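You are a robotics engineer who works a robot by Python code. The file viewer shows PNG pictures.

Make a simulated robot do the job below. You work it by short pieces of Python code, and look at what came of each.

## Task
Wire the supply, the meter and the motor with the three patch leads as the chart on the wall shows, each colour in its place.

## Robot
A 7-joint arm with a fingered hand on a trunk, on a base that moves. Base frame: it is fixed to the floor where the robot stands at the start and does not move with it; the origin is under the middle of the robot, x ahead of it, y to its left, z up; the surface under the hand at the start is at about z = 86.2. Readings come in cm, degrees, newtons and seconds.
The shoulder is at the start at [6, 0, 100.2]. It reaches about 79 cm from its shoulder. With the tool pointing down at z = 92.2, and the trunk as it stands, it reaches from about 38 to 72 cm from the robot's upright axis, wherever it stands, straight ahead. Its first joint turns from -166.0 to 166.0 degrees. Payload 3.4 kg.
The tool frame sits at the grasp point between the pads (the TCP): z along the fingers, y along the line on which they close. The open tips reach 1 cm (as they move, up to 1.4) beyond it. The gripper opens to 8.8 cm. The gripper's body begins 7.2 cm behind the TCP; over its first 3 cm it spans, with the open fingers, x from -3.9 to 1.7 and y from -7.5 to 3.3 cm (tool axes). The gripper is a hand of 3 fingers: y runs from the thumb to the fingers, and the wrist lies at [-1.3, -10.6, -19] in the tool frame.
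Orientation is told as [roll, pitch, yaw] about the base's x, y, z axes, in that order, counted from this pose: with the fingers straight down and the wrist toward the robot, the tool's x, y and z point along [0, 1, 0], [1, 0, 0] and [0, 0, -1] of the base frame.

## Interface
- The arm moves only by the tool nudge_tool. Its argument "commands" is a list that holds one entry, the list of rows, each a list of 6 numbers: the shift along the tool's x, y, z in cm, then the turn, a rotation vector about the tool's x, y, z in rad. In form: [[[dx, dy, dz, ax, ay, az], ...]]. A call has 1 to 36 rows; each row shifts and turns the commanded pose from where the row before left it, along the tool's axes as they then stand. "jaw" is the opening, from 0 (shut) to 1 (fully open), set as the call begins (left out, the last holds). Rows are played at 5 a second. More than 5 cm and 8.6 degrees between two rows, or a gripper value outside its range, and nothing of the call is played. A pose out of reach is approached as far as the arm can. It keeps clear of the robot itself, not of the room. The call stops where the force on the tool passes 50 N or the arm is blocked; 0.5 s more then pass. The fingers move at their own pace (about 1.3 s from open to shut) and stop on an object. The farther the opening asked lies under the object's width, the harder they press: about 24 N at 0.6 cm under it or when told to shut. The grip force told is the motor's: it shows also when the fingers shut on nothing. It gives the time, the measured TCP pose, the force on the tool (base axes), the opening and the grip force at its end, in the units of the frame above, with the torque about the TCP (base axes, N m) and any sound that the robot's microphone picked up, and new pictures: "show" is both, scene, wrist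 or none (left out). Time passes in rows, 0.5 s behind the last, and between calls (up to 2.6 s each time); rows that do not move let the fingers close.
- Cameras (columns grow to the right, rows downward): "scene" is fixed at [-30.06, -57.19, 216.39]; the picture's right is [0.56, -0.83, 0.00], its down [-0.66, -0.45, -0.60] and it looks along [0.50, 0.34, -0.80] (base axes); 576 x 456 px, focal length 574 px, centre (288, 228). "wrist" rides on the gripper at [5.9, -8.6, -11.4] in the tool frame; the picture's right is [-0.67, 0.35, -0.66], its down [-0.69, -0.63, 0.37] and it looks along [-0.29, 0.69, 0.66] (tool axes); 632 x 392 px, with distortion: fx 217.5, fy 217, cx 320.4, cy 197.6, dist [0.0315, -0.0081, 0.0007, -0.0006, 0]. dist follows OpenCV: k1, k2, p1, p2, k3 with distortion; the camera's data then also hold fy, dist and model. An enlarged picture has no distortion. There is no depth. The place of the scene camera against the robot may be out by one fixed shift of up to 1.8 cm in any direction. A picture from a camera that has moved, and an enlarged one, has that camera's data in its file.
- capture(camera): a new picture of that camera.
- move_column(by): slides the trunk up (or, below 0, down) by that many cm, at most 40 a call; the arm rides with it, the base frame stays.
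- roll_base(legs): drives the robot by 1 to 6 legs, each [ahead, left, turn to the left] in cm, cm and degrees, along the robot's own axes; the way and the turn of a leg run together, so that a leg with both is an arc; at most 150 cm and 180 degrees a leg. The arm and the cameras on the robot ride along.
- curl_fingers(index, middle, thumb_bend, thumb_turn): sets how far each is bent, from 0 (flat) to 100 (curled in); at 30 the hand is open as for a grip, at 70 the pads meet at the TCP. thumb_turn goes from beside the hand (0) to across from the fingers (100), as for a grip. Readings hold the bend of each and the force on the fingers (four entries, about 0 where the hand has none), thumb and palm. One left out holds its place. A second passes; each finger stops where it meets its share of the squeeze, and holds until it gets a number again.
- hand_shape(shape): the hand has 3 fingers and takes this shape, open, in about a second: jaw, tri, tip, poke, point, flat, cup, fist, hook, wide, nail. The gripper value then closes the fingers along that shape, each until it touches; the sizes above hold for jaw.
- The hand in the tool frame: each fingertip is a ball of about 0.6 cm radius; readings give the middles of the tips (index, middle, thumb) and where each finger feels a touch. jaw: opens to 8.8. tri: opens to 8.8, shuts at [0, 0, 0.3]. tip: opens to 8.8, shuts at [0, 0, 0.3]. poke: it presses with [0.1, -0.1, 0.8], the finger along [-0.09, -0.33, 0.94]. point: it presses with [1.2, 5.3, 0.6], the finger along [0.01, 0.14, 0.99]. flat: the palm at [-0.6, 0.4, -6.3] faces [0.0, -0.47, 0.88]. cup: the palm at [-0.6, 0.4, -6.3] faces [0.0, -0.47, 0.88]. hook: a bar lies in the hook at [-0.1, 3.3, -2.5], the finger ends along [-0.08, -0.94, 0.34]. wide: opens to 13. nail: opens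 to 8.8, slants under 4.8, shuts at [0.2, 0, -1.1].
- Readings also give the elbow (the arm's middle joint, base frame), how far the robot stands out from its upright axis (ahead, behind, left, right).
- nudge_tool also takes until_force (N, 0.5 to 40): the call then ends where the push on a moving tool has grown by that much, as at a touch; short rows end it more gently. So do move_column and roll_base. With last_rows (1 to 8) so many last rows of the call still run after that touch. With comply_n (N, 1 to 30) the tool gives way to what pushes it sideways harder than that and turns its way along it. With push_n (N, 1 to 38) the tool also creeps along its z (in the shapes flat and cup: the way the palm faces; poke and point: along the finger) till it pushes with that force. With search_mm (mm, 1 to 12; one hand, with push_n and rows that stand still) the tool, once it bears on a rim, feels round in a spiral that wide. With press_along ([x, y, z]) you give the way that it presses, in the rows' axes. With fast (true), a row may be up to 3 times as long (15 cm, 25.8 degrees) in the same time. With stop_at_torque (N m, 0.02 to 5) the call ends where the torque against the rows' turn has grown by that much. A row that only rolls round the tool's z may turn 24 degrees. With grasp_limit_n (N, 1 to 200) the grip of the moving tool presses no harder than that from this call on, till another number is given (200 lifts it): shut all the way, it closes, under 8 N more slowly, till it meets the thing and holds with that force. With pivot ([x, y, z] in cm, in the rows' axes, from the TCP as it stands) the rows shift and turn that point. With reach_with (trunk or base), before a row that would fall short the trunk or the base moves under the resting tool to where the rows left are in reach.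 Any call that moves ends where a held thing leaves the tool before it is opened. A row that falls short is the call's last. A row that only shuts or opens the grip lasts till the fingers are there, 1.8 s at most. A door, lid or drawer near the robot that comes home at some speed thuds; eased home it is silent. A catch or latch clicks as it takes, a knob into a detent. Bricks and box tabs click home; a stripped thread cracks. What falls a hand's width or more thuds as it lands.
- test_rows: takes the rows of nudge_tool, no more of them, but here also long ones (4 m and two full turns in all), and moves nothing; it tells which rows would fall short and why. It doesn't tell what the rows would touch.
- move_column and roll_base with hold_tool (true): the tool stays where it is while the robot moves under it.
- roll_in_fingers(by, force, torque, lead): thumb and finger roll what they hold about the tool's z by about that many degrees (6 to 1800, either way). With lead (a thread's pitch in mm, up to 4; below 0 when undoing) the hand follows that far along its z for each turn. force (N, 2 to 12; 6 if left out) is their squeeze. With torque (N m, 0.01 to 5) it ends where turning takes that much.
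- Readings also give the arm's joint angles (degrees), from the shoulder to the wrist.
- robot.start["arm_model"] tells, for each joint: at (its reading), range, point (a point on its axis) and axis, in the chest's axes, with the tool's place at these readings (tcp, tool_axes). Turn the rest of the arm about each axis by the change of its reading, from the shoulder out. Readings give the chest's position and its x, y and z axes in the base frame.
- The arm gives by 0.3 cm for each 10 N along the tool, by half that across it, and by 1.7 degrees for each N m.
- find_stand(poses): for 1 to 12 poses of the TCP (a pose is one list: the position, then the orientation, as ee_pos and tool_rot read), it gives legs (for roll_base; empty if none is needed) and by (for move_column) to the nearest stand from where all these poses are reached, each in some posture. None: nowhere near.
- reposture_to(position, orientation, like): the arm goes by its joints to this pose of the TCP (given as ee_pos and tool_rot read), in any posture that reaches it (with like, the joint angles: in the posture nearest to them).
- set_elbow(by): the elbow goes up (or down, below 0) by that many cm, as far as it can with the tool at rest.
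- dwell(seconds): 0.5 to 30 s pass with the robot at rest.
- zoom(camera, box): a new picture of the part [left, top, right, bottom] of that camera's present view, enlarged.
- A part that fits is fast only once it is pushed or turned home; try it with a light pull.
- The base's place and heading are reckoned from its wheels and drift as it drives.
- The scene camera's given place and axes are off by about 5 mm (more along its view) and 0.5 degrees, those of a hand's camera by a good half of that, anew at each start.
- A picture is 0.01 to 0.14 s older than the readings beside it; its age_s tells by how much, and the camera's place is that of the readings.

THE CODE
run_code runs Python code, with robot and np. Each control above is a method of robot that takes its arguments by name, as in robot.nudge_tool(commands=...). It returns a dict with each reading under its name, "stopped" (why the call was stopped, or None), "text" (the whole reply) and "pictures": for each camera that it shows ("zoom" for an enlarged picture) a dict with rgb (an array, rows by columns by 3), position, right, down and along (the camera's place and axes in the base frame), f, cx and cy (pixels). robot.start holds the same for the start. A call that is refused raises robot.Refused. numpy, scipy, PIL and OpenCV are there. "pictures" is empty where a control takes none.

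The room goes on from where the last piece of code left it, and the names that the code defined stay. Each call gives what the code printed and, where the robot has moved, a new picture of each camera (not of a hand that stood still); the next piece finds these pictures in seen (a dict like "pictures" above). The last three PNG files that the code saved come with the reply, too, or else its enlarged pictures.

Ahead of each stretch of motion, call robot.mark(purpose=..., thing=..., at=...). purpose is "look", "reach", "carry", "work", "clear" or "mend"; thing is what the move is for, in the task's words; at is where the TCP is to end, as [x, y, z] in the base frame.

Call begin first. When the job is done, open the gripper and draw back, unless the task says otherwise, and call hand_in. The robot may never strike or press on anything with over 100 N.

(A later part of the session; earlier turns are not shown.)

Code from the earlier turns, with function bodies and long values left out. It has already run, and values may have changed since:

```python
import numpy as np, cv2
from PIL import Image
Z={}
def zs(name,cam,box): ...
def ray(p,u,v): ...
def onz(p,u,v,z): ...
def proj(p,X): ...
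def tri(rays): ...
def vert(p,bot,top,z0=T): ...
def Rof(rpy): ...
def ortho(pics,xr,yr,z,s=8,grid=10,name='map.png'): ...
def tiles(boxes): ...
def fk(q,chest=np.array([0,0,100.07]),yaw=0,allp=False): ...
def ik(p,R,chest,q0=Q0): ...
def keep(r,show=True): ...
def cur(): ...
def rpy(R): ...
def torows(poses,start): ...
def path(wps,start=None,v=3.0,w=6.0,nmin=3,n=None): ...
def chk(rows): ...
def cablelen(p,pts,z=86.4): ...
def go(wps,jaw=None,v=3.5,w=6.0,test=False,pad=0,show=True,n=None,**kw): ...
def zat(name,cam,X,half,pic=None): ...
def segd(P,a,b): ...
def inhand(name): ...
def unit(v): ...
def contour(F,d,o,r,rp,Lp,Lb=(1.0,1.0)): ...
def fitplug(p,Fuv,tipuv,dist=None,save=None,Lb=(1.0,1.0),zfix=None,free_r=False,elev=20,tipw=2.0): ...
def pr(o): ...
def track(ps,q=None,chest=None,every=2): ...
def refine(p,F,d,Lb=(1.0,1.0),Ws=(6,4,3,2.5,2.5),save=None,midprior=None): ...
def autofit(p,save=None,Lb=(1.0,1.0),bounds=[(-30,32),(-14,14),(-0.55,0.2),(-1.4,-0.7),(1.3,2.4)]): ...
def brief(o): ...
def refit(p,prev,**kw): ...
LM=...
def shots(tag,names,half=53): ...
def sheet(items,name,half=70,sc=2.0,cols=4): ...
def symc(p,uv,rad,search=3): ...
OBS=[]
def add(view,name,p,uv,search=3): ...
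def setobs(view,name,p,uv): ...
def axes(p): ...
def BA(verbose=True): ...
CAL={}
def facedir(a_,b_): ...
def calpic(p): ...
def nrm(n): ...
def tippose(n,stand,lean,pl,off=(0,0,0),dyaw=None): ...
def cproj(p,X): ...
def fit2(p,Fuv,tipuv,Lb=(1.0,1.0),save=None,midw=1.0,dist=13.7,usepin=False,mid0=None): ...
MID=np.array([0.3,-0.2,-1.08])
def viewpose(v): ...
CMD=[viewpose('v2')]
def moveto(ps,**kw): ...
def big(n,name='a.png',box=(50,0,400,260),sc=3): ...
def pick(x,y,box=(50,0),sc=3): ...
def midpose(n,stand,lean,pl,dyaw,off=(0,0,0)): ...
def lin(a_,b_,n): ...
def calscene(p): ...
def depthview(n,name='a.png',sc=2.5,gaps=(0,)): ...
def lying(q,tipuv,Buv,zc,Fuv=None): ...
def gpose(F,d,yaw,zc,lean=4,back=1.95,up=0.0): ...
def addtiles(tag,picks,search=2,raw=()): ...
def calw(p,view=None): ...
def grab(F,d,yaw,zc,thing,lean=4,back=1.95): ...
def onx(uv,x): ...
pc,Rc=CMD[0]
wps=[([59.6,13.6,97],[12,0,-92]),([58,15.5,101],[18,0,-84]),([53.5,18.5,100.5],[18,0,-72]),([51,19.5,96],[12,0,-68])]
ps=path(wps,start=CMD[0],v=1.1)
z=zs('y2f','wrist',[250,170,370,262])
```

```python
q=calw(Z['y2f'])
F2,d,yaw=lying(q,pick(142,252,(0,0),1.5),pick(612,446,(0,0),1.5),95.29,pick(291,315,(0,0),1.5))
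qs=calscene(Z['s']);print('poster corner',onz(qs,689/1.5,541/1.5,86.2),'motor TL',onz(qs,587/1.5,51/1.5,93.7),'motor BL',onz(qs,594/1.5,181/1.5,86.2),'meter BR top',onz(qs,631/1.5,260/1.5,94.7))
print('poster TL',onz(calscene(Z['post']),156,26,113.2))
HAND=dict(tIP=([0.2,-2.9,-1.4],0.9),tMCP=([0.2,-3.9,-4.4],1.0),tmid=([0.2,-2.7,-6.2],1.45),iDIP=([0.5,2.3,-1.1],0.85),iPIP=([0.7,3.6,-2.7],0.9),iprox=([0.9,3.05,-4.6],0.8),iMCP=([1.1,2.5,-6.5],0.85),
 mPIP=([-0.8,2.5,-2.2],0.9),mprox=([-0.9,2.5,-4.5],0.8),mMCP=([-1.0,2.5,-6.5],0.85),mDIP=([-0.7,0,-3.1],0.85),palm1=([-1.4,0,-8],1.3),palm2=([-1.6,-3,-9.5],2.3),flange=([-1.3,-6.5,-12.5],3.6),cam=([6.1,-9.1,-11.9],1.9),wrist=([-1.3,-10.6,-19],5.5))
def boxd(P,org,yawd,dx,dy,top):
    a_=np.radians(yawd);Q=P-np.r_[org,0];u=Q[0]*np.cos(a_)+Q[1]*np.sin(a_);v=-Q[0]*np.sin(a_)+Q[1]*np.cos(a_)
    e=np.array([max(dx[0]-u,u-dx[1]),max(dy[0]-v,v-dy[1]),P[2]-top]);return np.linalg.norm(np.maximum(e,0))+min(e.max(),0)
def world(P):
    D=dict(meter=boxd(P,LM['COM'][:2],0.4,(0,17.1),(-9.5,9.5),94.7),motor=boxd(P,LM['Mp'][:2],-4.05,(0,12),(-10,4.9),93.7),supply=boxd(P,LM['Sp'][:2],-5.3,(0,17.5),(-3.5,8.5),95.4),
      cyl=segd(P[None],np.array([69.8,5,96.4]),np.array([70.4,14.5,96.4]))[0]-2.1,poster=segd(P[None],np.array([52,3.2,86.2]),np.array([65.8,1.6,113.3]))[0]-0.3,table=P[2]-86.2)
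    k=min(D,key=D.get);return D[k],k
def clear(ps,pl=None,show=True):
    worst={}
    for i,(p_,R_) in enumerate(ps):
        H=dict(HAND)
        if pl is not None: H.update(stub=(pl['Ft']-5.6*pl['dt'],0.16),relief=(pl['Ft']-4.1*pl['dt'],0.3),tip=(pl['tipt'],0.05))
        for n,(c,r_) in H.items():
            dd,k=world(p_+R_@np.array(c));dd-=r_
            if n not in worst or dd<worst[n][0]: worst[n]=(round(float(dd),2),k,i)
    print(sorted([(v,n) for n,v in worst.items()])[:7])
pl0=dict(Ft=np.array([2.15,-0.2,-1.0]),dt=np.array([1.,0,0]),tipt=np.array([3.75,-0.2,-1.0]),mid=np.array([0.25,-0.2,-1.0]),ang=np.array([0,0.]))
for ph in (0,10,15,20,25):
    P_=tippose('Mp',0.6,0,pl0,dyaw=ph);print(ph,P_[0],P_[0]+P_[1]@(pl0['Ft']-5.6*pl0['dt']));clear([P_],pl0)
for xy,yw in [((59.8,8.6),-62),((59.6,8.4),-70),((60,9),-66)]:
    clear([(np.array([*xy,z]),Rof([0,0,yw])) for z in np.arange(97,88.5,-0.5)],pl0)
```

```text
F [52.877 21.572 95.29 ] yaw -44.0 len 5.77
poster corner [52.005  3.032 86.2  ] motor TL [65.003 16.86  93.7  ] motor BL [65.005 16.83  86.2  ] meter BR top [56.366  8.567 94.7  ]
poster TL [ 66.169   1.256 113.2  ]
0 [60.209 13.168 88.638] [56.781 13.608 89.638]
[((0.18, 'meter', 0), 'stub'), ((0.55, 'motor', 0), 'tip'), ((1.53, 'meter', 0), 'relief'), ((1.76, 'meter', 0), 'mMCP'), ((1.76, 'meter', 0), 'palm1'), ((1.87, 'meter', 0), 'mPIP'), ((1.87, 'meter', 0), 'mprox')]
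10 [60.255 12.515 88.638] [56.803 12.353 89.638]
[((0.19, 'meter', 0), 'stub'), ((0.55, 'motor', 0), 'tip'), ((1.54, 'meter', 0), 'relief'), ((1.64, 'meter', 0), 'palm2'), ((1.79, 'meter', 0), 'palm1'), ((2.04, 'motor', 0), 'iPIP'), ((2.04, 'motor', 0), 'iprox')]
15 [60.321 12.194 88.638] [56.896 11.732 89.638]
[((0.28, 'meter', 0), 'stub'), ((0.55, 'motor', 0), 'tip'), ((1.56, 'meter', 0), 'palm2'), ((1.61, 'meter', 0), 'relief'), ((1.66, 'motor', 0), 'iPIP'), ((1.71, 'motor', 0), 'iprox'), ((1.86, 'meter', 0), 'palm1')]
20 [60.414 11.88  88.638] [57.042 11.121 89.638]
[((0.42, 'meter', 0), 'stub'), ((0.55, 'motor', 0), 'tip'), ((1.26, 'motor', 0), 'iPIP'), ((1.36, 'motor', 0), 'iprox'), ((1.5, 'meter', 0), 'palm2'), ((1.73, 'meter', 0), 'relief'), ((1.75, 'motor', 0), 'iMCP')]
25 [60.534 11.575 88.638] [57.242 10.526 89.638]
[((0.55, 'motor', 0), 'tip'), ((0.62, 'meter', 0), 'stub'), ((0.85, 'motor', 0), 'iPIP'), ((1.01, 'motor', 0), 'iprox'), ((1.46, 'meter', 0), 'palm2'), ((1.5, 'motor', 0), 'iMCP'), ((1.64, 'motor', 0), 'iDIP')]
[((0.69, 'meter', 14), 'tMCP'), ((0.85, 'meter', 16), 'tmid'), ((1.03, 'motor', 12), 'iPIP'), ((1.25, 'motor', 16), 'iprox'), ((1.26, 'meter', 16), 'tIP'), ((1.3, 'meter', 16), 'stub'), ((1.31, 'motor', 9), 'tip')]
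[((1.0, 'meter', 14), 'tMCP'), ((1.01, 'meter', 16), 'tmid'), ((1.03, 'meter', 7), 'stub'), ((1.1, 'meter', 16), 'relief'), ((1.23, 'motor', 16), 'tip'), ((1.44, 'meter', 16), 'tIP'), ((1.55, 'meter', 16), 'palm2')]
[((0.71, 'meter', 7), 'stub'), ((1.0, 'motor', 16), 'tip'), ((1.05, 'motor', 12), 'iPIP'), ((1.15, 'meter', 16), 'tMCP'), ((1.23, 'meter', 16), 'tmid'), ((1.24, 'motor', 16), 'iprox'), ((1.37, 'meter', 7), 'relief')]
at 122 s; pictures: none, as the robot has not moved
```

```python
CMD[0]=cur()
pg,Rg=gpose(F2,d,yaw,95.29,2,1.95);print(pg)
robot.mark(purpose='mend',thing='yellow lead, second plug',at=[float(x) for x in pg])
ps=path([(pg+[0,0,0.3],Rg)],start=CMD[0],w=5)+[(pg+[0,0,z],Rg) for z in (0.18,0.06)]
r=moveto(ps)
r=keep(robot.nudge_tool(commands=[[[0]*6]*5],jaw=0,grasp_limit_n=5))
inhand('y2g');big('y2g',box=(0,0,632,389),sc=1.5)
```

```text
[51.468 19.97  94.153]
{'t': 124.4, 'stopped': None, 'ee_pos': [51.31, 20.07, 94.07], 'tool_rot': [2.4, 0.0, -43.9], 'force': [-0.3, 0.1, 0.5], 'wrist_torque': [0.02, -0.05, 0.0], 'finger_gap': 2.56, 'grasp_force': 0.1, 'finger forces': [0.8, 0.1, 0.0, 0.0, 0.2, 0.0], 'fingertips': [[0.06, 1.88, -1.15], [-0.67, -0.32, -4.05], [0.22, -1.99, -1.07]], 'joint angles': [93.0, -46.0, 93.1, 106.1, 24.1, 45.5, 43.9], 'elbow': [11.53, 30.25, 118.11], 'robot x, y, heading': [1.42, 11.7, 0.1], 'chest position': [1.25, 11.51, 99.95]}
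['touch: [[0.39, 1.54, -0.48], -, [-0.21, -1.48, -0.52]]', "joints allow a turn about the tool's z of: [90.0, -50.0]"]
believed [51.468 19.97  94.213] [  2.     0.   -44.01]
{'t': 126.0, 'stopped': None, 'ee_pos': [51.29, 20.05, 94.03], 'tool_rot': [2.3, -0.1, -43.9], 'force': [0.0, -0.8, 0.8], 'wrist_torque': [0.0, -0.03, 0.0], 'finger_gap': 0.96, 'grasp_force': 4.9, 'finger forces': [4.1, 0.1, 0.0, 0.0, 2.7, 0.0], 'fingertips': [[0.25, 0.96, -1.06], [-0.71, -0.35, -4.27], [0.15, -1.31, -1.2]], 'joint angles': [93.0, -46.0, 93.1, 106.2, 24.1, 45.5, 43.9], 'elbow': [11.53, 30.25, 118.11], 'robot x, y, heading': [1.42, 11.7, 0.1], 'chest position': [1.24, 11.51, 99.94]}
['mean force: [0.47, -0.75, 1.84]', 'touch: [[0.26, 0.67, -0.9], -, [0.22, -0.8, -1.21]]', "joints allow a turn about the tool's z of: [90.0, -50.0]"]
at 126 s; pictures: scene, wrist, a.png
```

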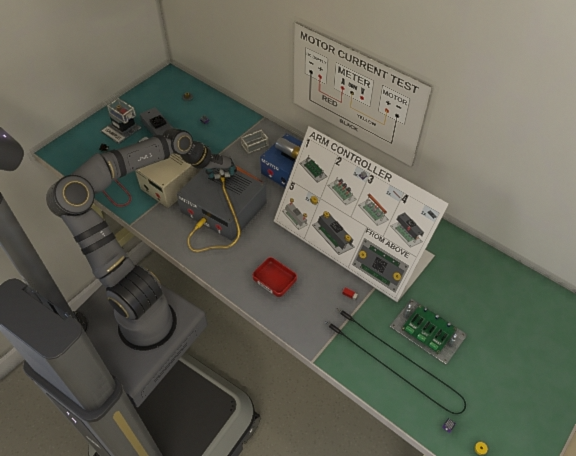

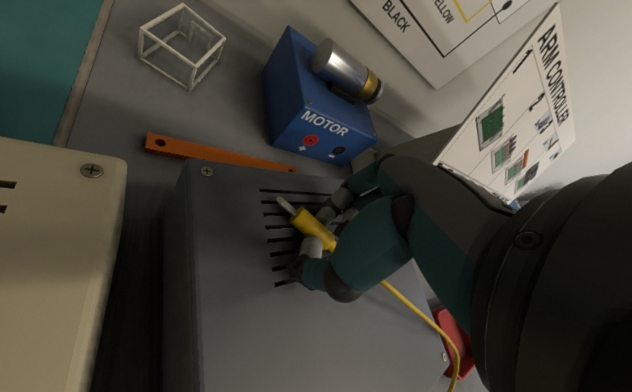

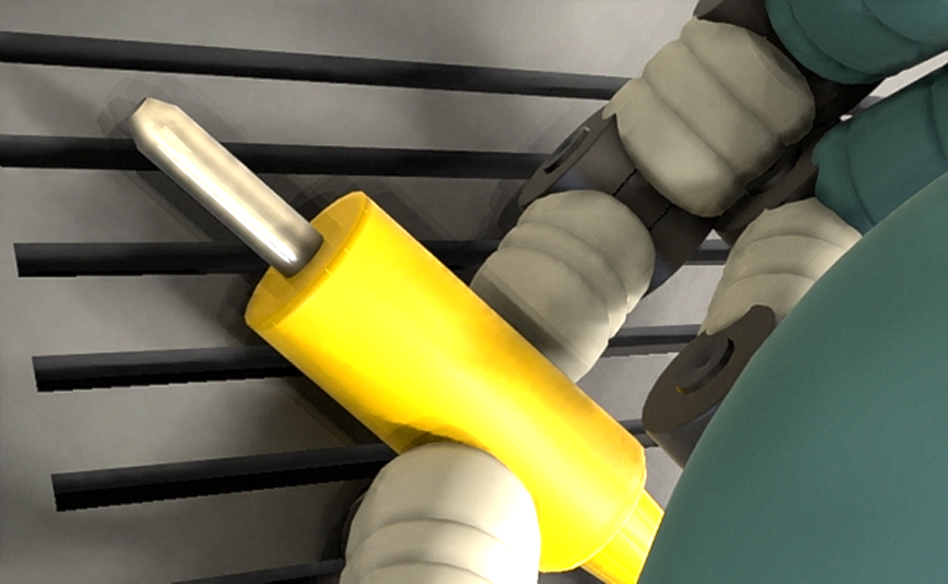

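```python
PL=fit2(Z['y2g'],pick(306,257,(0,0),1.5),pick(139,108,(0,0),1.5),mid0=MID);brief(PL)
CMD[0]=cur();pc,Rc=CMD[0]
ps=[(pc+[0,0,z],Rc) for z in (0.5,1.3,2.1)]
ps+=path([([54.5,14.5,97.8],[1,0,-54]),([58.6,8.9,97.5],[0,0,-66]),([59.6,8.3,94.5],[0,0,-68])],start=ps[-1],v=1.8)
clear(ps[3:],PL)
nxt=path([([59.6,8.4,88.6],[0,0,-68]),tippose('Mp',0.9,0,PL,dyaw=18),tippose('Mp',-2.6,3,PL,dyaw=0)],start=ps[-1])
t=robot.test_rows(commands=[torows(ps+nxt,CMD[0])])['text'];print(t)
if t.startswith('every'):
    robot.mark(purpose='carry',thing='yellow lead, second plug',at=[59.6,8.3,94.5])
    r=moveto(ps,grasp_limit_n=9)
    inhand('y2h');big('y2h',box=(0,0,632,389),sc=1.5)
    zs('s','scene',[185,150,305,260]);big('s','b.png',box=(0,0,576,456),sc=1.5)
    v5=shots('v5',['Mp','Mm','sBR'])
    sheet([(n,p,cproj(p,LM[n])[0]) for n,p in v5.items()],'c.png')
```

```text
ang(yaw,up) [-3.1  1.4] mid [ 0.25 -0.31 -1.19] Ft [ 2.2  -0.41 -1.23] tipt [ 3.8  -0.5  -1.27] score 0.52
[((1.51, 'meter', 11), 'relief'), ((1.56, 'meter', 11), 'stub'), ((1.64, 'meter', 11), 'tIP'), ((1.92, 'meter', 0), 'iDIP'), ((2.13, 'poster', 11), 'mMCP'), ((2.24, 'poster', 10), 'mprox'), ((2.36, 'poster', 9), 'mPIP')]
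every row is in reach
fingertips at the last pose, as now bent (base frame): [[63.7, 11.7, 89.3], [62.6, 13.0, 92.5], [63.7, 13.9, 89.4]]
{'t': 129.5, 'stopped': None, 'ee_pos': [59.78, 8.31, 94.56], 'tool_rot': [-0.4, -0.1, -67.8], 'force': [-0.3, 1.3, -0.8], 'wrist_torque': [-0.02, -0.02, 0.01], 'finger_gap': 0.61, 'grasp_force': 9.0, 'finger forces': [7.9, 0.0, 0.0, 0.1, 7.8, 0.0], 'fingertips': [[0.35, 0.77, -0.94], [-0.75, -0.2, -4.88], [0.25, -1.19, -1.2]], 'joint angles': [130.7, -58.6, 102.2, 75.1, 27.4, 63.6, 53.5], 'elbow': [24.68, 26.37, 112.87], 'robot x, y, heading': [1.42, 11.7, 0.1], 'chest position': [1.29, 11.5, 99.95]}
['touch: [[0.33, 0.38, -0.98], -, [0.21, -0.79, -1.24]]', "joints allow a turn about the tool's z of: [40.0, -80.0]"]
believed [59.6  8.3 94.5] [  0.   0. -68.]
at 129 s; pictures: scene, wrist, a.png, b.png, c.png
```

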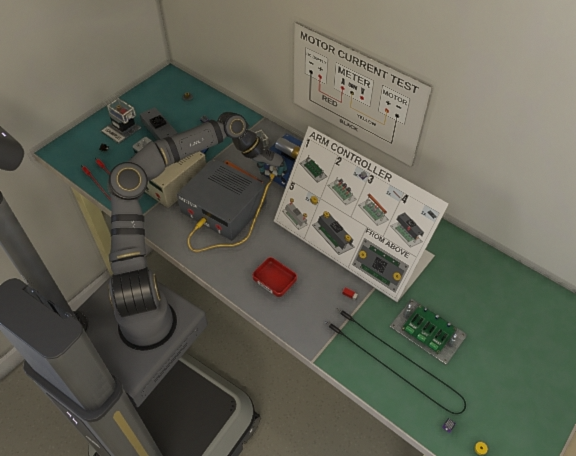

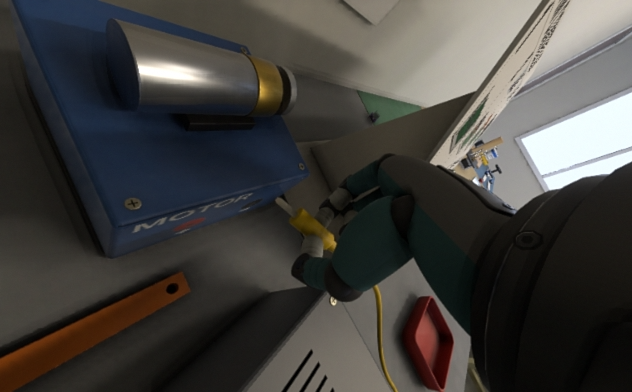

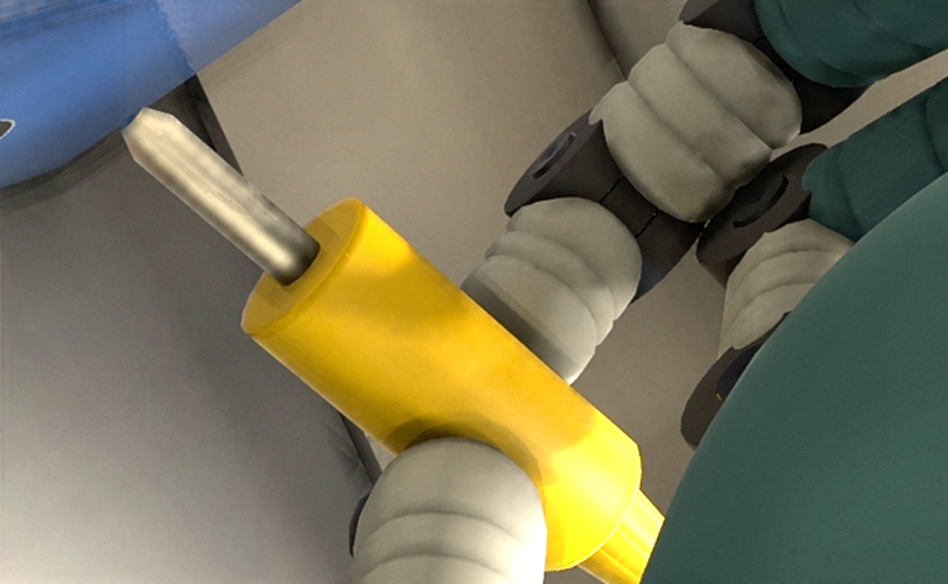

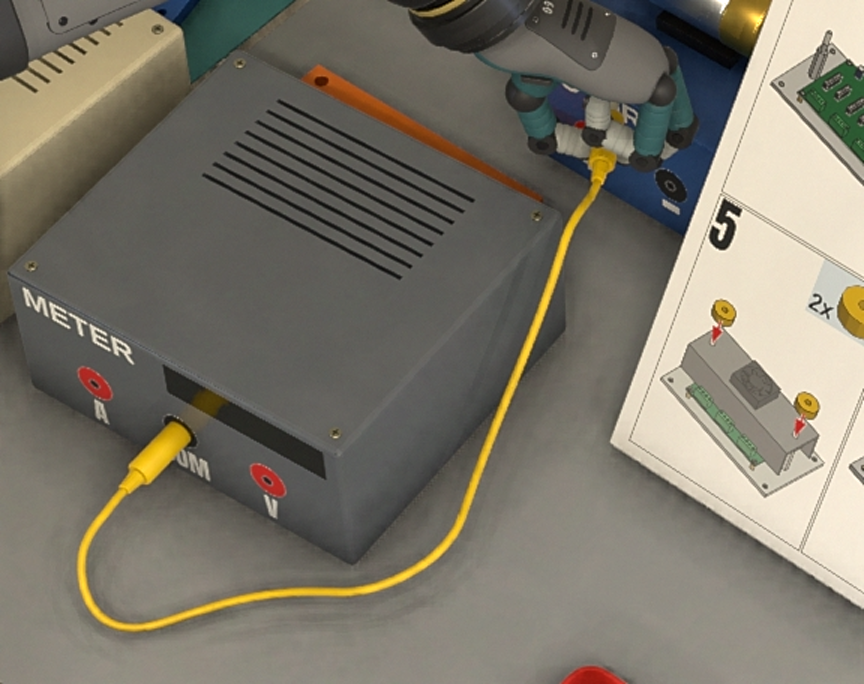

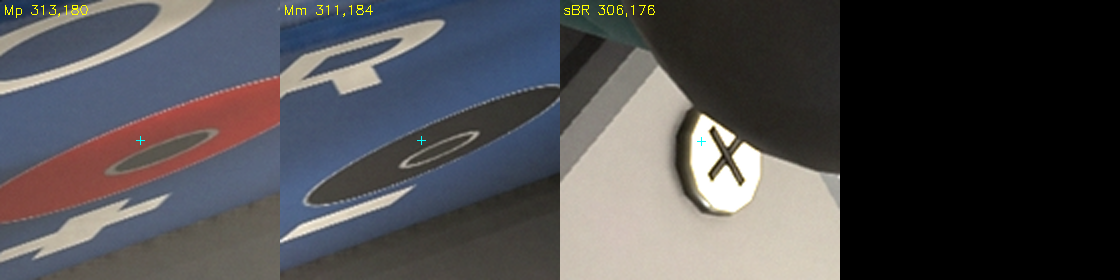

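```python
it=addtiles('v4',dict(Mp=(145,129),Mm=(147,131),sBR=(152,130),sFR=(158,140)))+addtiles('v5',dict(Mp=(163,152),Mm=(158,150),sBR=(166,157)))
BA(False);print(LM['Mp'],LM['Mm'],CAL['noise']['v5'])
PL=fit2(Z['y2h'],pick(302,265,(0,0),1.5),pick(133,119,(0,0),1.5),mid0=MID);brief(PL)
CMD[0]=viewpose('v5');print(CMD[0][0],rpy(CMD[0][1]))
PHI=18
p6,R6=tippose('Mp',0.65,0,PL,dyaw=PHI+PL['ang'][0]);print(p6,rpy(R6))
ps=path([([59.7,8.4,90.2],[0,0,-70]),([60.0,9.6,88.7],[0,0,-73]),(p6,R6)],start=CMD[0],v=1.1)
clear(ps,PL)
robot.mark(purpose='carry',thing='yellow lead, second plug',at=[float(x) for x in p6])
r=moveto(ps,until_force=4)
inhand('y2i');big('y2i',box=(0,0,400,300),sc=3)
v6=shots('v6',['Mp','Mm'])
sheet([(n,p,cproj(p,LM[n])[0]) for n,p in v6.items()],'c.png')
zs('s','scene',[235,150,295,198]);big('s','b.png',box=(0,0,576,456),sc=1.5)
```

```text
[64.631 12.853 89.63 ] [64.261  7.88  89.628] [0.107 0.232 0.105 0.06  0.241 1.906]
ang(yaw,up) [-2.3 -0.4] mid [ 0.25 -0.18 -1.1 ] Ft [ 2.23 -0.26 -1.08] tipt [ 3.83 -0.32 -1.07] score 0.59
[59.824  8.558 94.69 ] [ -0.633   0.206 -65.884]
[60.297 11.804 88.56 ] [  0.      0.    -78.294]
[((0.07, 'meter', 6), 'stub'), ((0.6, 'motor', 9), 'tip'), ((1.02, 'meter', 4), 'tMCP'), ((1.18, 'meter', 5), 'relief'), ((1.27, 'meter', 5), 'tmid'), ((1.35, 'meter', 7), 'palm2'), ((1.38, 'meter', 2), 'tIP')]
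{'t': 133.6, 'stopped': None, 'ee_pos': [60.42, 11.55, 88.51], 'tool_rot': [0.1, -0.2, -80.1], 'force': [0.2, -0.3, -0.5], 'wrist_torque': [0.03, 0.05, 0.03], 'finger_gap': 0.67, 'grasp_force': 9.1, 'finger forces': [8.4, 0.1, 0.1, 0.1, 7.9, 0.0], 'fingertips': [[0.33, 0.63, -1.08], [-0.65, -0.26, -5.05], [0.25, -1.19, -1.2]], 'joint angles': [132.3, -69.4, 104.1, 67.5, 30.7, 70.9, 71.3], 'elbow': [26.57, 27.35, 108.51], 'robot x, y, heading': [1.42, 11.7, 0.1], 'chest position': [1.29, 11.5, 99.95]}
['touch: [[0.31, 0.43, -1.1], -, [0.33, -0.79, -1.16]]', "joints allow a turn about the tool's z of: [30.0, -80.0]"]
believed [60.297 11.804 88.56 ] [  0.      0.    -78.294]
at 134 s; pictures: scene, wrist, a.png, c.png, b.png
```

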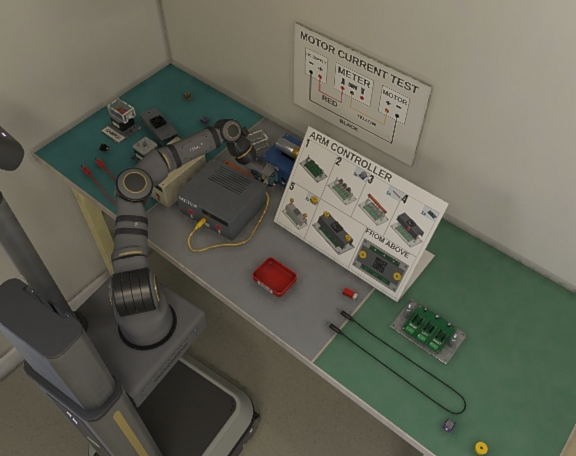

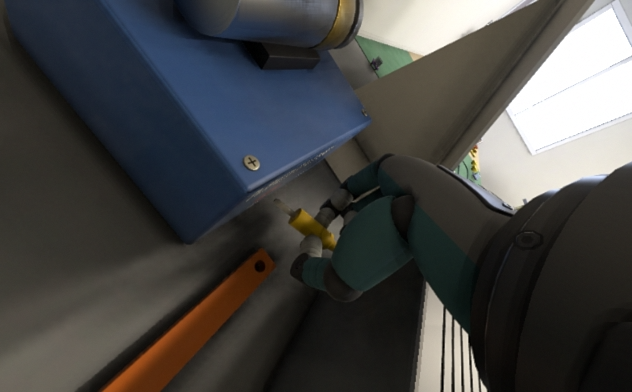

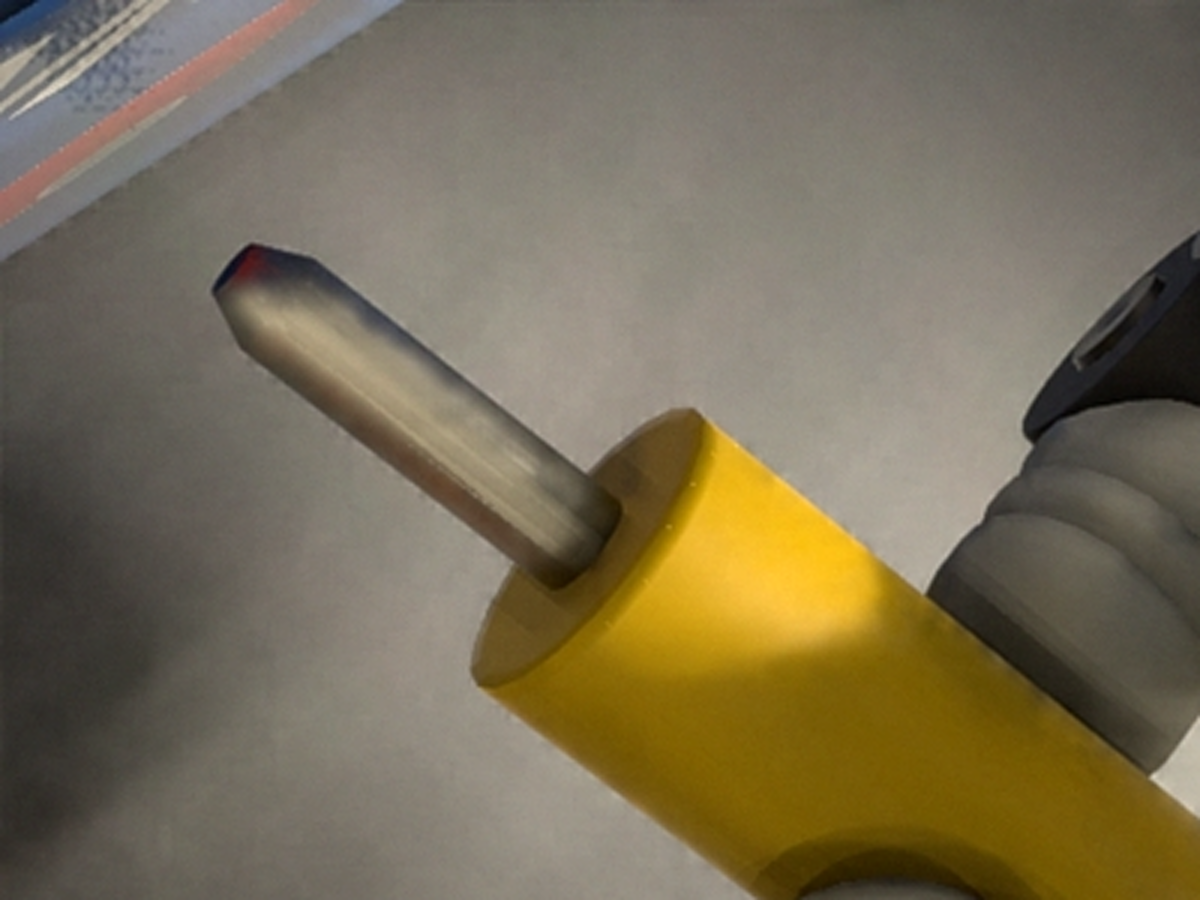

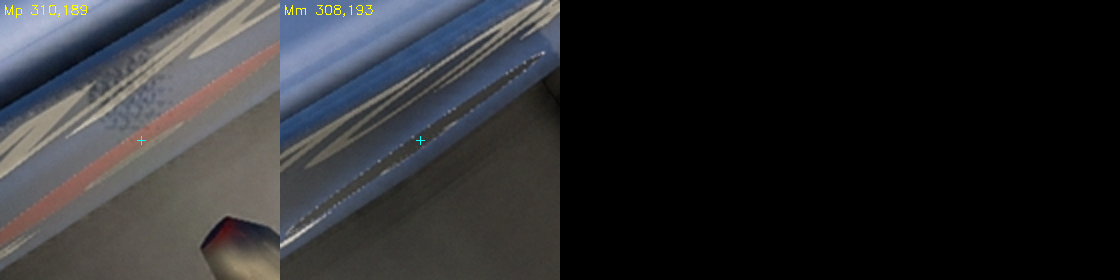

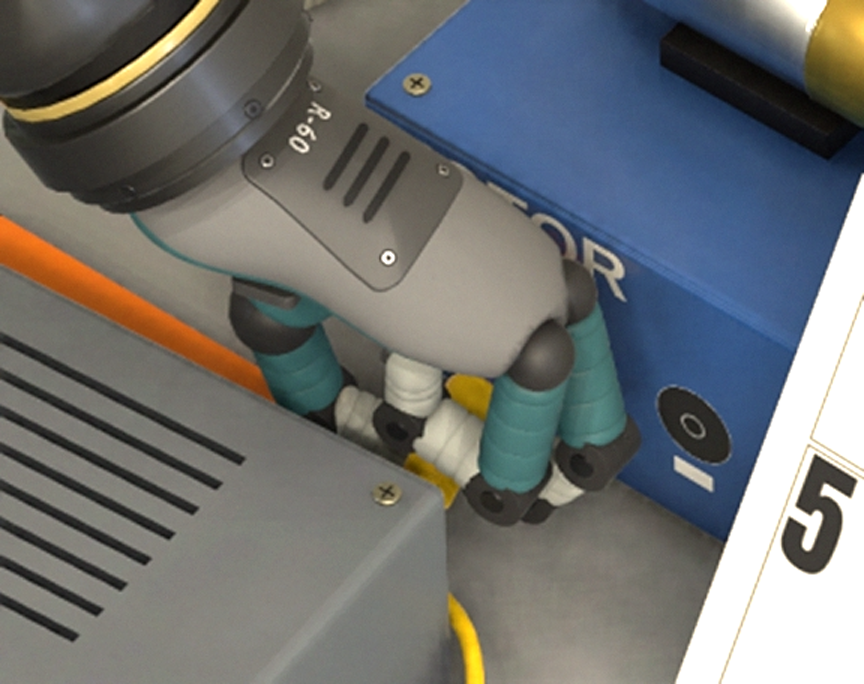

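```python
z=zs('chk1','scene',[250,125,320,195]);print('Mm now',symc(z,(276,357),8),[o[3] for o in OBS if o[0]=='scene' and o[1]=='Mm'])
z=zs('chk2','scene',[172,175,268,251]);print('A now',symc(z,(112,220),8),'V now',symc(z,(279,313),8),[o[3] for o in OBS if o[0]=='scene' and o[1] in('A','V')])
sheet(it+[('sFRnow',z,np.array([344.6,267.2])),('sBRnow',z,np.array([538.6,57.6]))],'a.png',half=40,sc=2.5,cols=5)
for o in OBS:
    if o[0] in('v4','v5'): print(o[0],o[1],o[3],proj(calw(o[2],o[0]),LM[o[1]])[0],o[2]['position'],o[2]['along'],o[2]['tcp'][0])
BA()
```

```text
Mm now [276.531 357.149] [array([276.429, 357.156])]
A now [111.903 220.145] V now [278.696 313.394] [array([111.891, 220.154]), array([278.719, 313.355])]
v4 Mp [318.899 187.113] [319.376 186.857] [ 52.25  22.03 105.99] [-0.102 -0.731 -0.675] [48.89 12.59 94.12]
v4 Mm [318.187 189.365] [317.487 189.472] [ 52.25  22.03 105.99] [-0.102 -0.731 -0.675] [48.89 12.59 94.12]
v4 sBR [317. 183.] [317.108 183.2  ] [ 52.25  22.03 105.99] [-0.102 -0.731 -0.675] [48.89 12.59 94.12]
v4 sFR [321. 179.] [320.923 179.019] [ 52.25  22.03 105.99] [-0.102 -0.731 -0.675] [48.89 12.59 94.12]
v5 Mp [364.552 165.511] [358.016 166.025] [ 61.99  18.48 106.07] [-0.006 -0.752 -0.659] [59.78  8.31 94.56]
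v5 Mm [318.478 186.35 ] [342.901 186.427] [ 61.99  18.48 106.07] [-0.006 -0.752 -0.659] [59.78  8.31 94.56]
v5 sBR [319.  184.5] [319.151 183.85 ] [ 61.99  18.48 106.07] [-0.006 -0.752 -0.659] [59.78  8.31 94.56]
wrist [-0.082 -0.08  -0.16   0.055  0.179  0.014] +- [0.125 0.107 0.086 0.099 0.095 0.125]
scene [-0.392  0.6    1.261 -0.33  -0.042 -0.151] stands [-0.156  0.194 -0.357 -0.001 -0.593 -0.365]
A [39.361 22.861 89.716] [0.118 0.115 0.092]
COM [39.383 17.867 89.715] [0.119 0.115 0.091]
Mm [64.261  7.88  89.628] [0.14  0.126 0.093]
Mp [64.631 12.853 89.63 ] [0.139 0.122 0.093]
Sm [39.117 39.581 89.795] [1.428 1.969 2.615]
Sp [38.646 34.617 89.795] [1.418 1.867 2.615]
V [39.422 12.876 89.713] [0.121 0.116 0.091]
worst [(1.3, 'v2', 'COM'), (1.5, 'w0', 'sBR'), (10.9, 'v5', 'Mp'), (40.7, 'v5', 'Mm')]
at 134 s; pictures: a.png
```

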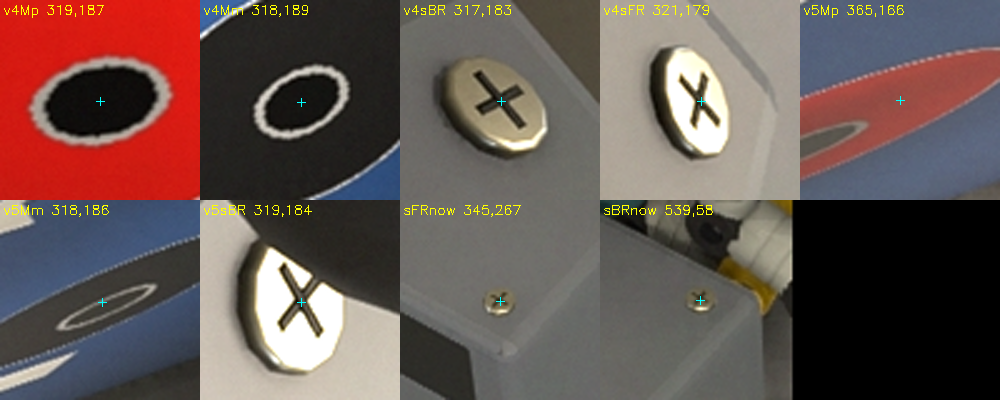

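```python
setobs('v5','Mp',v5['Mp'],(324.3,186.2));setobs('v5','Mm',v5['Mm'],(319.8,189.2))
BA();print(CAL['noise']['v5'])
def ringview(p,n,name,view=None,pl=None,sc=2):
    q=calw(p,view);I=cv2.resize(np.clip(p['rgb']*2.2,0,255).astype(np.uint8),None,fx=sc,fy=sc,interpolation=cv2.INTER_CUBIC)
    e1=np.array([0,0,1.]);e2=np.cross(nrm(n),e1)
    for r_,st_ in((1.0,10),(0.0,360)):
        for a_ in np.radians(np.arange(0,360,st_)):
            u,v=proj(q,LM[n]+r_*(np.cos(a_)*e1+np.sin(a_)*e2))[0];cv2.circle(I,(int(round((u+.5)*sc-.5)),int(round((v+.5)*sc-.5))),1,(0,255,255),-1)
    Image.fromarray(I).save(name)
ringview(v6['Mp'],'Mp','a.png');ringview(v5['Mp'],'Mp','b.png','v5')
PL=fit2(Z['y2i'],pick(588,547,(0,0)),pick(234,270,(0,0)),mid0=MID);brief(PL)
pc,Rc=cur();print('tip rel socket',pc+Rc@PL['tipt']-LM['Mp'],'dir',Rc@PL['dt'])
```

```text
wrist [-0.142 -0.15  -0.132  0.026  0.246  0.006] +- [0.114 0.099 0.087 0.093 0.091 0.114]
scene [-0.283  0.287  0.993 -0.222 -0.093  0.021] stands [-0.108  0.192 -0.21   0.058 -0.495 -0.251]
A [39.309 22.949 89.728] [0.106 0.107 0.091]
COM [39.338 17.958 89.726] [0.109 0.107 0.09 ]
Mm [64.199  8.035 89.688] [0.127 0.112 0.088]
Mp [64.558 13.013 89.689] [0.125 0.108 0.088]
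Sm [39.023 39.68  89.818] [1.423 1.978 2.611]
Sp [38.562 34.709 89.818] [1.413 1.877 2.611]
V [39.383 12.968 89.724] [0.112 0.108 0.09 ]
worst [(0.5, 'scene', 'yt2'), (0.8, 'v2', 'V'), (0.9, 'w0', 'sBR'), (1.2, 'v2', 'COM')]
[ 0.035  0.023 -0.001 -0.007  0.003  0.012]
ang(yaw,up) [-4.6 -1.6] mid [ 0.25 -0.23 -1.05] Ft [ 2.19 -0.39 -1.  ] tipt [ 3.78 -0.52 -0.96] score 0.42
tip rel socket [-0.504 -0.301 -0.217] dir [ 0.968  0.251 -0.026]
at 134 s; pictures: a.png, b.png
```

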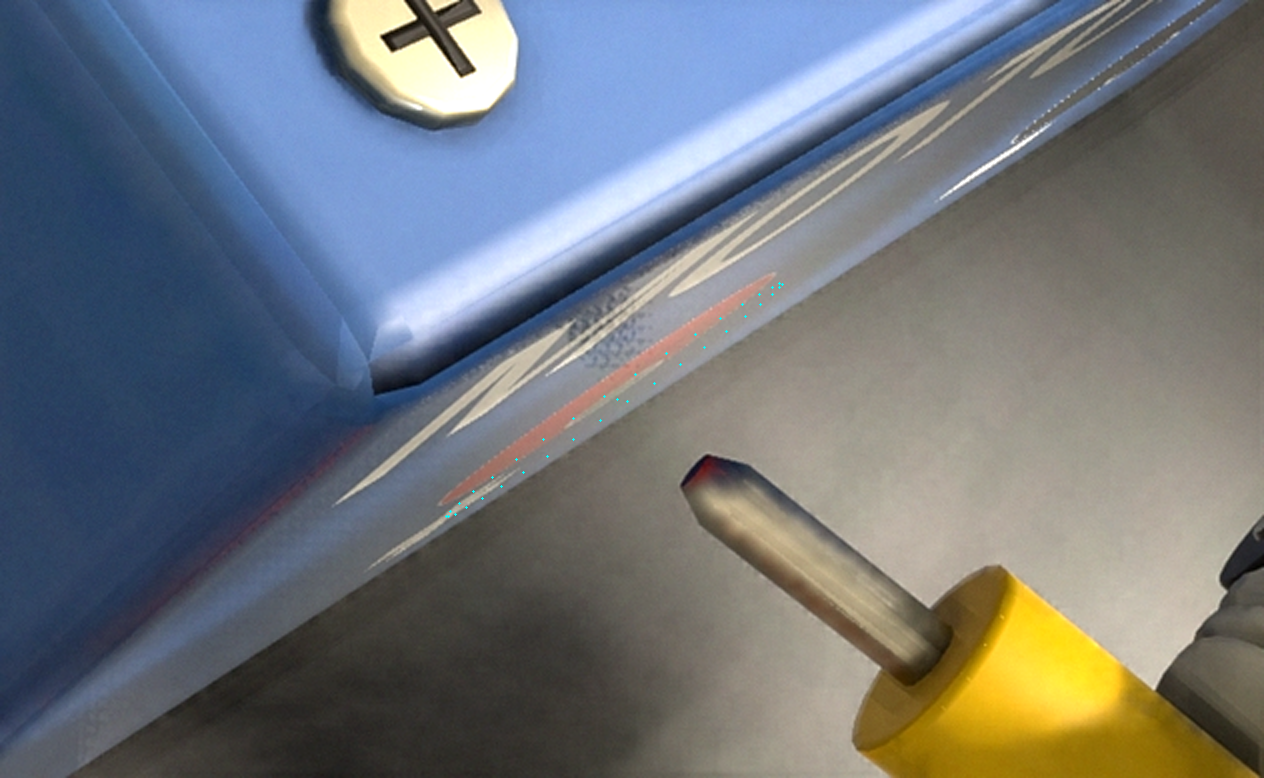

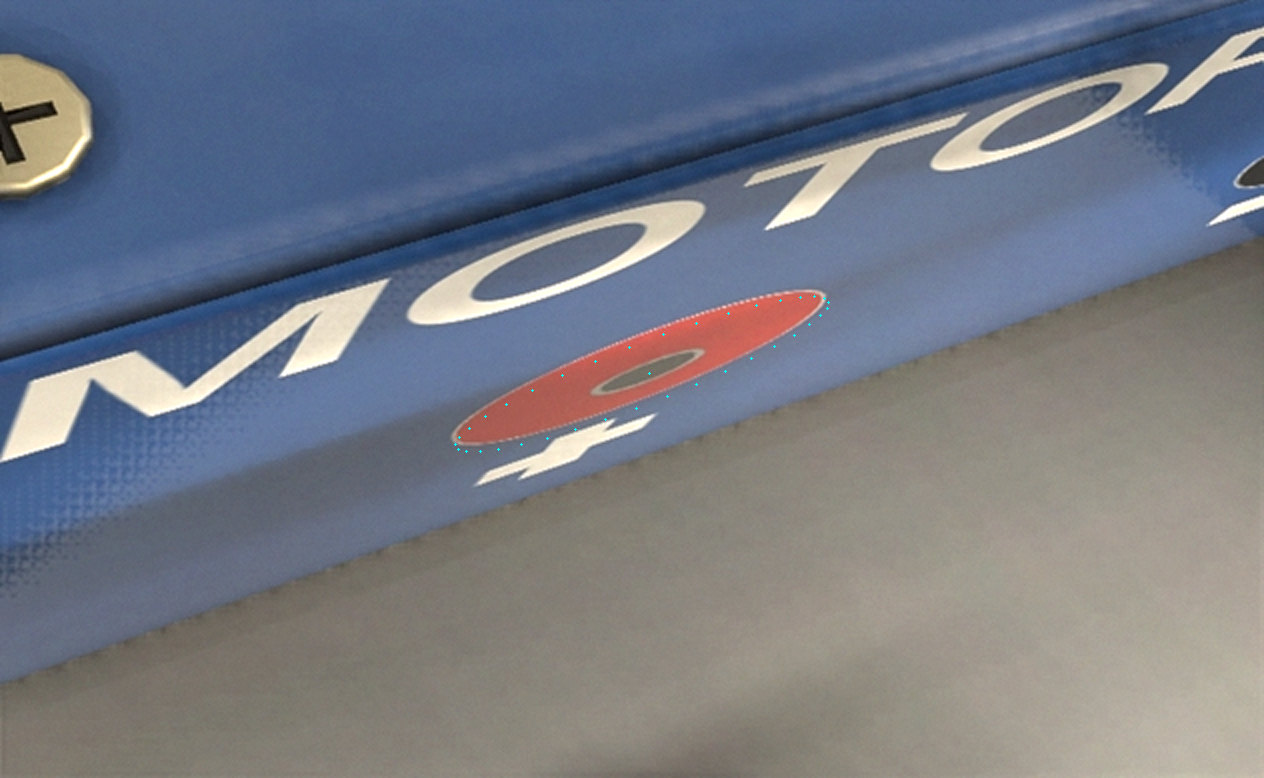

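```python
setobs('v6','Mp',v6['Mp'],(306.8,196.8));BA(False);print(LM['Mp'],CAL['noise']['v6'])
PL=fit2(Z['y2i'],pick(588,547,(0,0)),pick(234,270,(0,0)),mid0=MID);brief(PL)
CMD[0]=viewpose('v6');pc,Rc=CMD[0];print(pc,rpy(Rc),'tip rel',pc+Rc@PL['tipt']-LM['Mp'])
def tp(n,stand,phi,pl,lean=None,off=(0,0,0)):
    return tippose(n,stand,-pl['ang'][1] if lean is None else lean,pl,off=off,dyaw=phi+pl['ang'][0])
seq=[(0.35,17),(0.2,16),(0.08,15),(-0.04,14),(-0.16,12.5),(-0.28,10),(-0.4,7),(-0.52,4),(-0.62,2)]
ps=lin(CMD[0],tp('Mp',0.42,17.5,PL),2)+[tp('Mp',s,ph,PL) for s,ph in seq]
clear(ps[:4],PL)
robot.mark(purpose='work',thing='yellow plug into motor +',at=[float(x) for x in tp('Mp',-1.6,0,PL)[0]])
r=moveto(ps,until_force=3)
pc,Rc=cur();print('tip rel socket',pc+Rc@PL['tipt']-LM['Mp'])
inhand('y2j');big('y2j',box=(0,0,632,389),sc=1.5)
```

```text
[64.569 13.005 89.686] [-0.015  0.004 -0.003 -0.001 -0.     0.003]
ang(yaw,up) [-4.6 -1.5] mid [ 0.25 -0.23 -1.05] Ft [ 2.19 -0.39 -1.  ] tipt [ 3.78 -0.51 -0.96] score 0.41
[60.355 11.574 88.446] [  0.242  -0.143 -80.259] tip rel [-0.579 -0.283 -0.264]
[((0.15, 'motor', 3), 'tip'), ((0.44, 'meter', 0), 'stub'), ((1.45, 'meter', 0), 'palm2'), ((1.55, 'motor', 3), 'iPIP'), ((1.61, 'motor', 3), 'iprox'), ((1.75, 'meter', 0), 'palm1'), ((1.75, 'meter', 0), 'relief')]
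{'t': 137.2, 'stopped': "stopped in row 11: the force on the tool changed by as much as was asked; the commanded pose now lies on the row's line, as far along as the tool got", 'ee_pos': [61.3, 12.36, 88.48], 'tool_rot': [1.6, -0.2, -92.9], 'force': [-0.1, 0.7, 0.2], 'wrist_torque': [0.02, 0.0, 0.02], 'finger_gap': 0.66, 'grasp_force': 8.8, 'finger forces': [8.1, 0.0, 0.0, 0.0, 7.9, 0.1], 'fingertips': [[0.32, 0.75, -0.95], [-0.65, -0.26, -5.05], [0.2, -1.16, -1.26]], 'joint angles': [139.5, -73.7, 103.5, 52.3, 32.2, 84.4, 85.6], 'elbow': [28.82, 25.42, 106.66], 'robot x, y, heading': [1.42, 11.7, 0.1], 'chest position': [1.3, 11.5, 99.95]}
['touch: [[0.35, 0.45, -1.11], -, [0.31, -0.77, -1.12]]', "joints allow a turn about the tool's z of: [10.0, -90.0]", "stopped in row 11: the force on the tool changed by as much as was asked; the commanded pose now lies on the row's line, as far along as the tool got"]
believed [61.3  12.36 88.48] [  1.6  -0.2 -92.9]
tip rel socket [ 0.505 -0.317 -0.142]
at 137 s; pictures: scene, wrist, a.png
```

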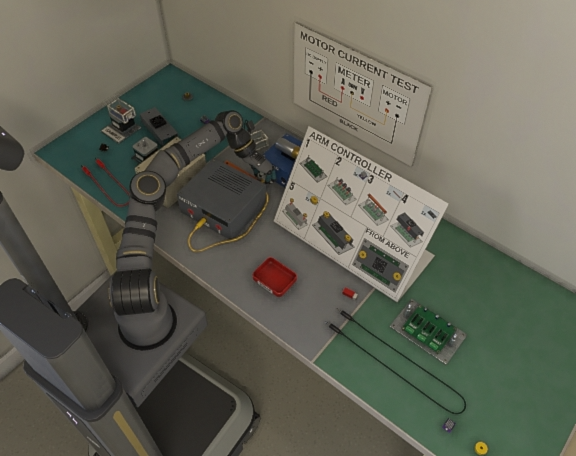

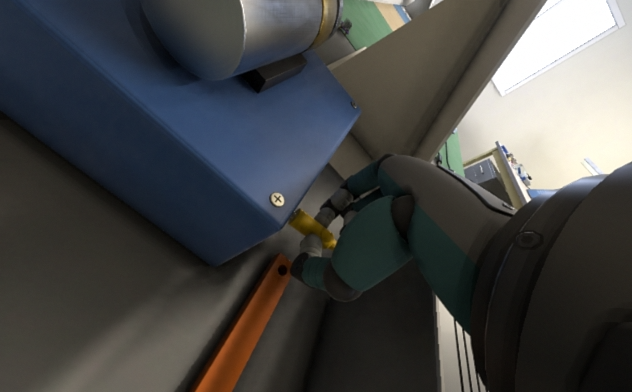

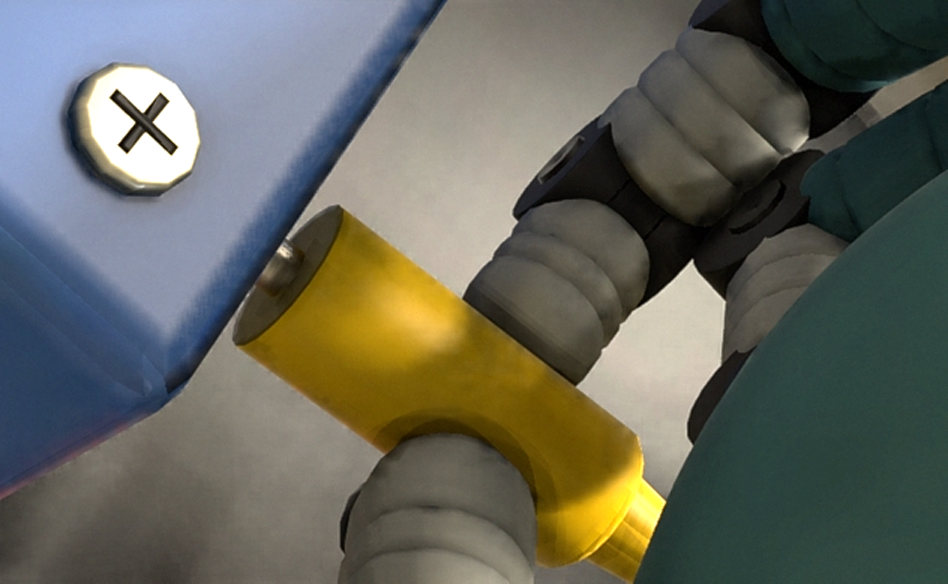

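```python
def pushhome(n,pl,lean,dyaw,over=0.9,grip=15):
    Lm=np.linalg.norm(pl['Ft']-pl['mid'])
    P1=midpose(n,Lm+0.6,lean-1,pl,dyaw);P2=midpose(n,Lm-over,lean,pl,dyaw)
    ps=lin(CMD[0],P1,3)+lin(P1,P2,8);clear(ps[-3:-2])
    t=robot.test_rows(commands=[torows(ps,CMD[0])])['text'].split('\n')[0]
    if not t.startswith('every'): print(t);return
    robot.mark(purpose='work',thing='push the plug home in '+NAME[n],at=[float(x) for x in midpose(n,Lm,lean,pl,dyaw)[0]])
    r=moveto(ps,until_force=20,grasp_limit_n=grip)
    pc,Rc=cur();print('mid rel socket',pc+Rc@pl['mid']-LM[n],'Lm',Lm);return r
NAME=dict(A='meter A',COM='meter COM',Mp='motor +',Mm='motor -',Sp='supply +',Sm='supply -')
r=pushhome('Mp',PL,3,-2)
depthview('Mp');inhand('y2k');big('y2k','b.png',box=(0,0,632,389),sc=1.2)
```

```text
[((0.25, 'motor', 0), 'iprox'), ((0.28, 'motor', 0), 'iPIP'), ((0.41, 'motor', 0), 'iDIP'), ((0.49, 'motor', 0), 'tIP'), ((0.5, 'motor', 0), 'tMCP'), ((0.53, 'motor', 0), 'tmid'), ((0.88, 'motor', 0), 'iMCP')]
{'t': 139.9, 'stopped': None, 'ee_pos': [63.03, 12.93, 88.85], 'tool_rot': [3.0, 0.2, -95.9], 'force': [-12.3, -2.7, -2.4], 'wrist_torque': [0.05, -0.15, -0.05], 'finger_gap': 0.44, 'grasp_force': 14.8, 'finger forces': [14.9, 0.1, 0.0, 0.1, 12.0, 0.0], 'fingertips': [[0.32, 0.78, -0.84], [-0.65, -0.26, -5.05], [0.11, -0.96, -1.22]], 'joint angles': [147.9, -76.6, 104.2, 36.9, 33.8, 91.2, 92.2], 'elbow': [30.93, 22.33, 105.08], 'robot x, y, heading': [1.42, 11.7, 0.1], 'chest position': [1.34, 11.36, 100.03]}
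['touch: [[0.2, 0.6, -0.9], -, [0.0, -0.56, -1.04]]', "joints allow a turn about the tool's z of: [0.0, -130.0]"]
believed [63.311 12.871 88.62 ] [  3.   0. -96.]
mid rel socket [-1.322  0.129  0.231] Lm 1.9436438322579495
px per cm along the axis [-62.994  57.924]
at 140 s; pictures: scene, wrist, a.png, b.png
```

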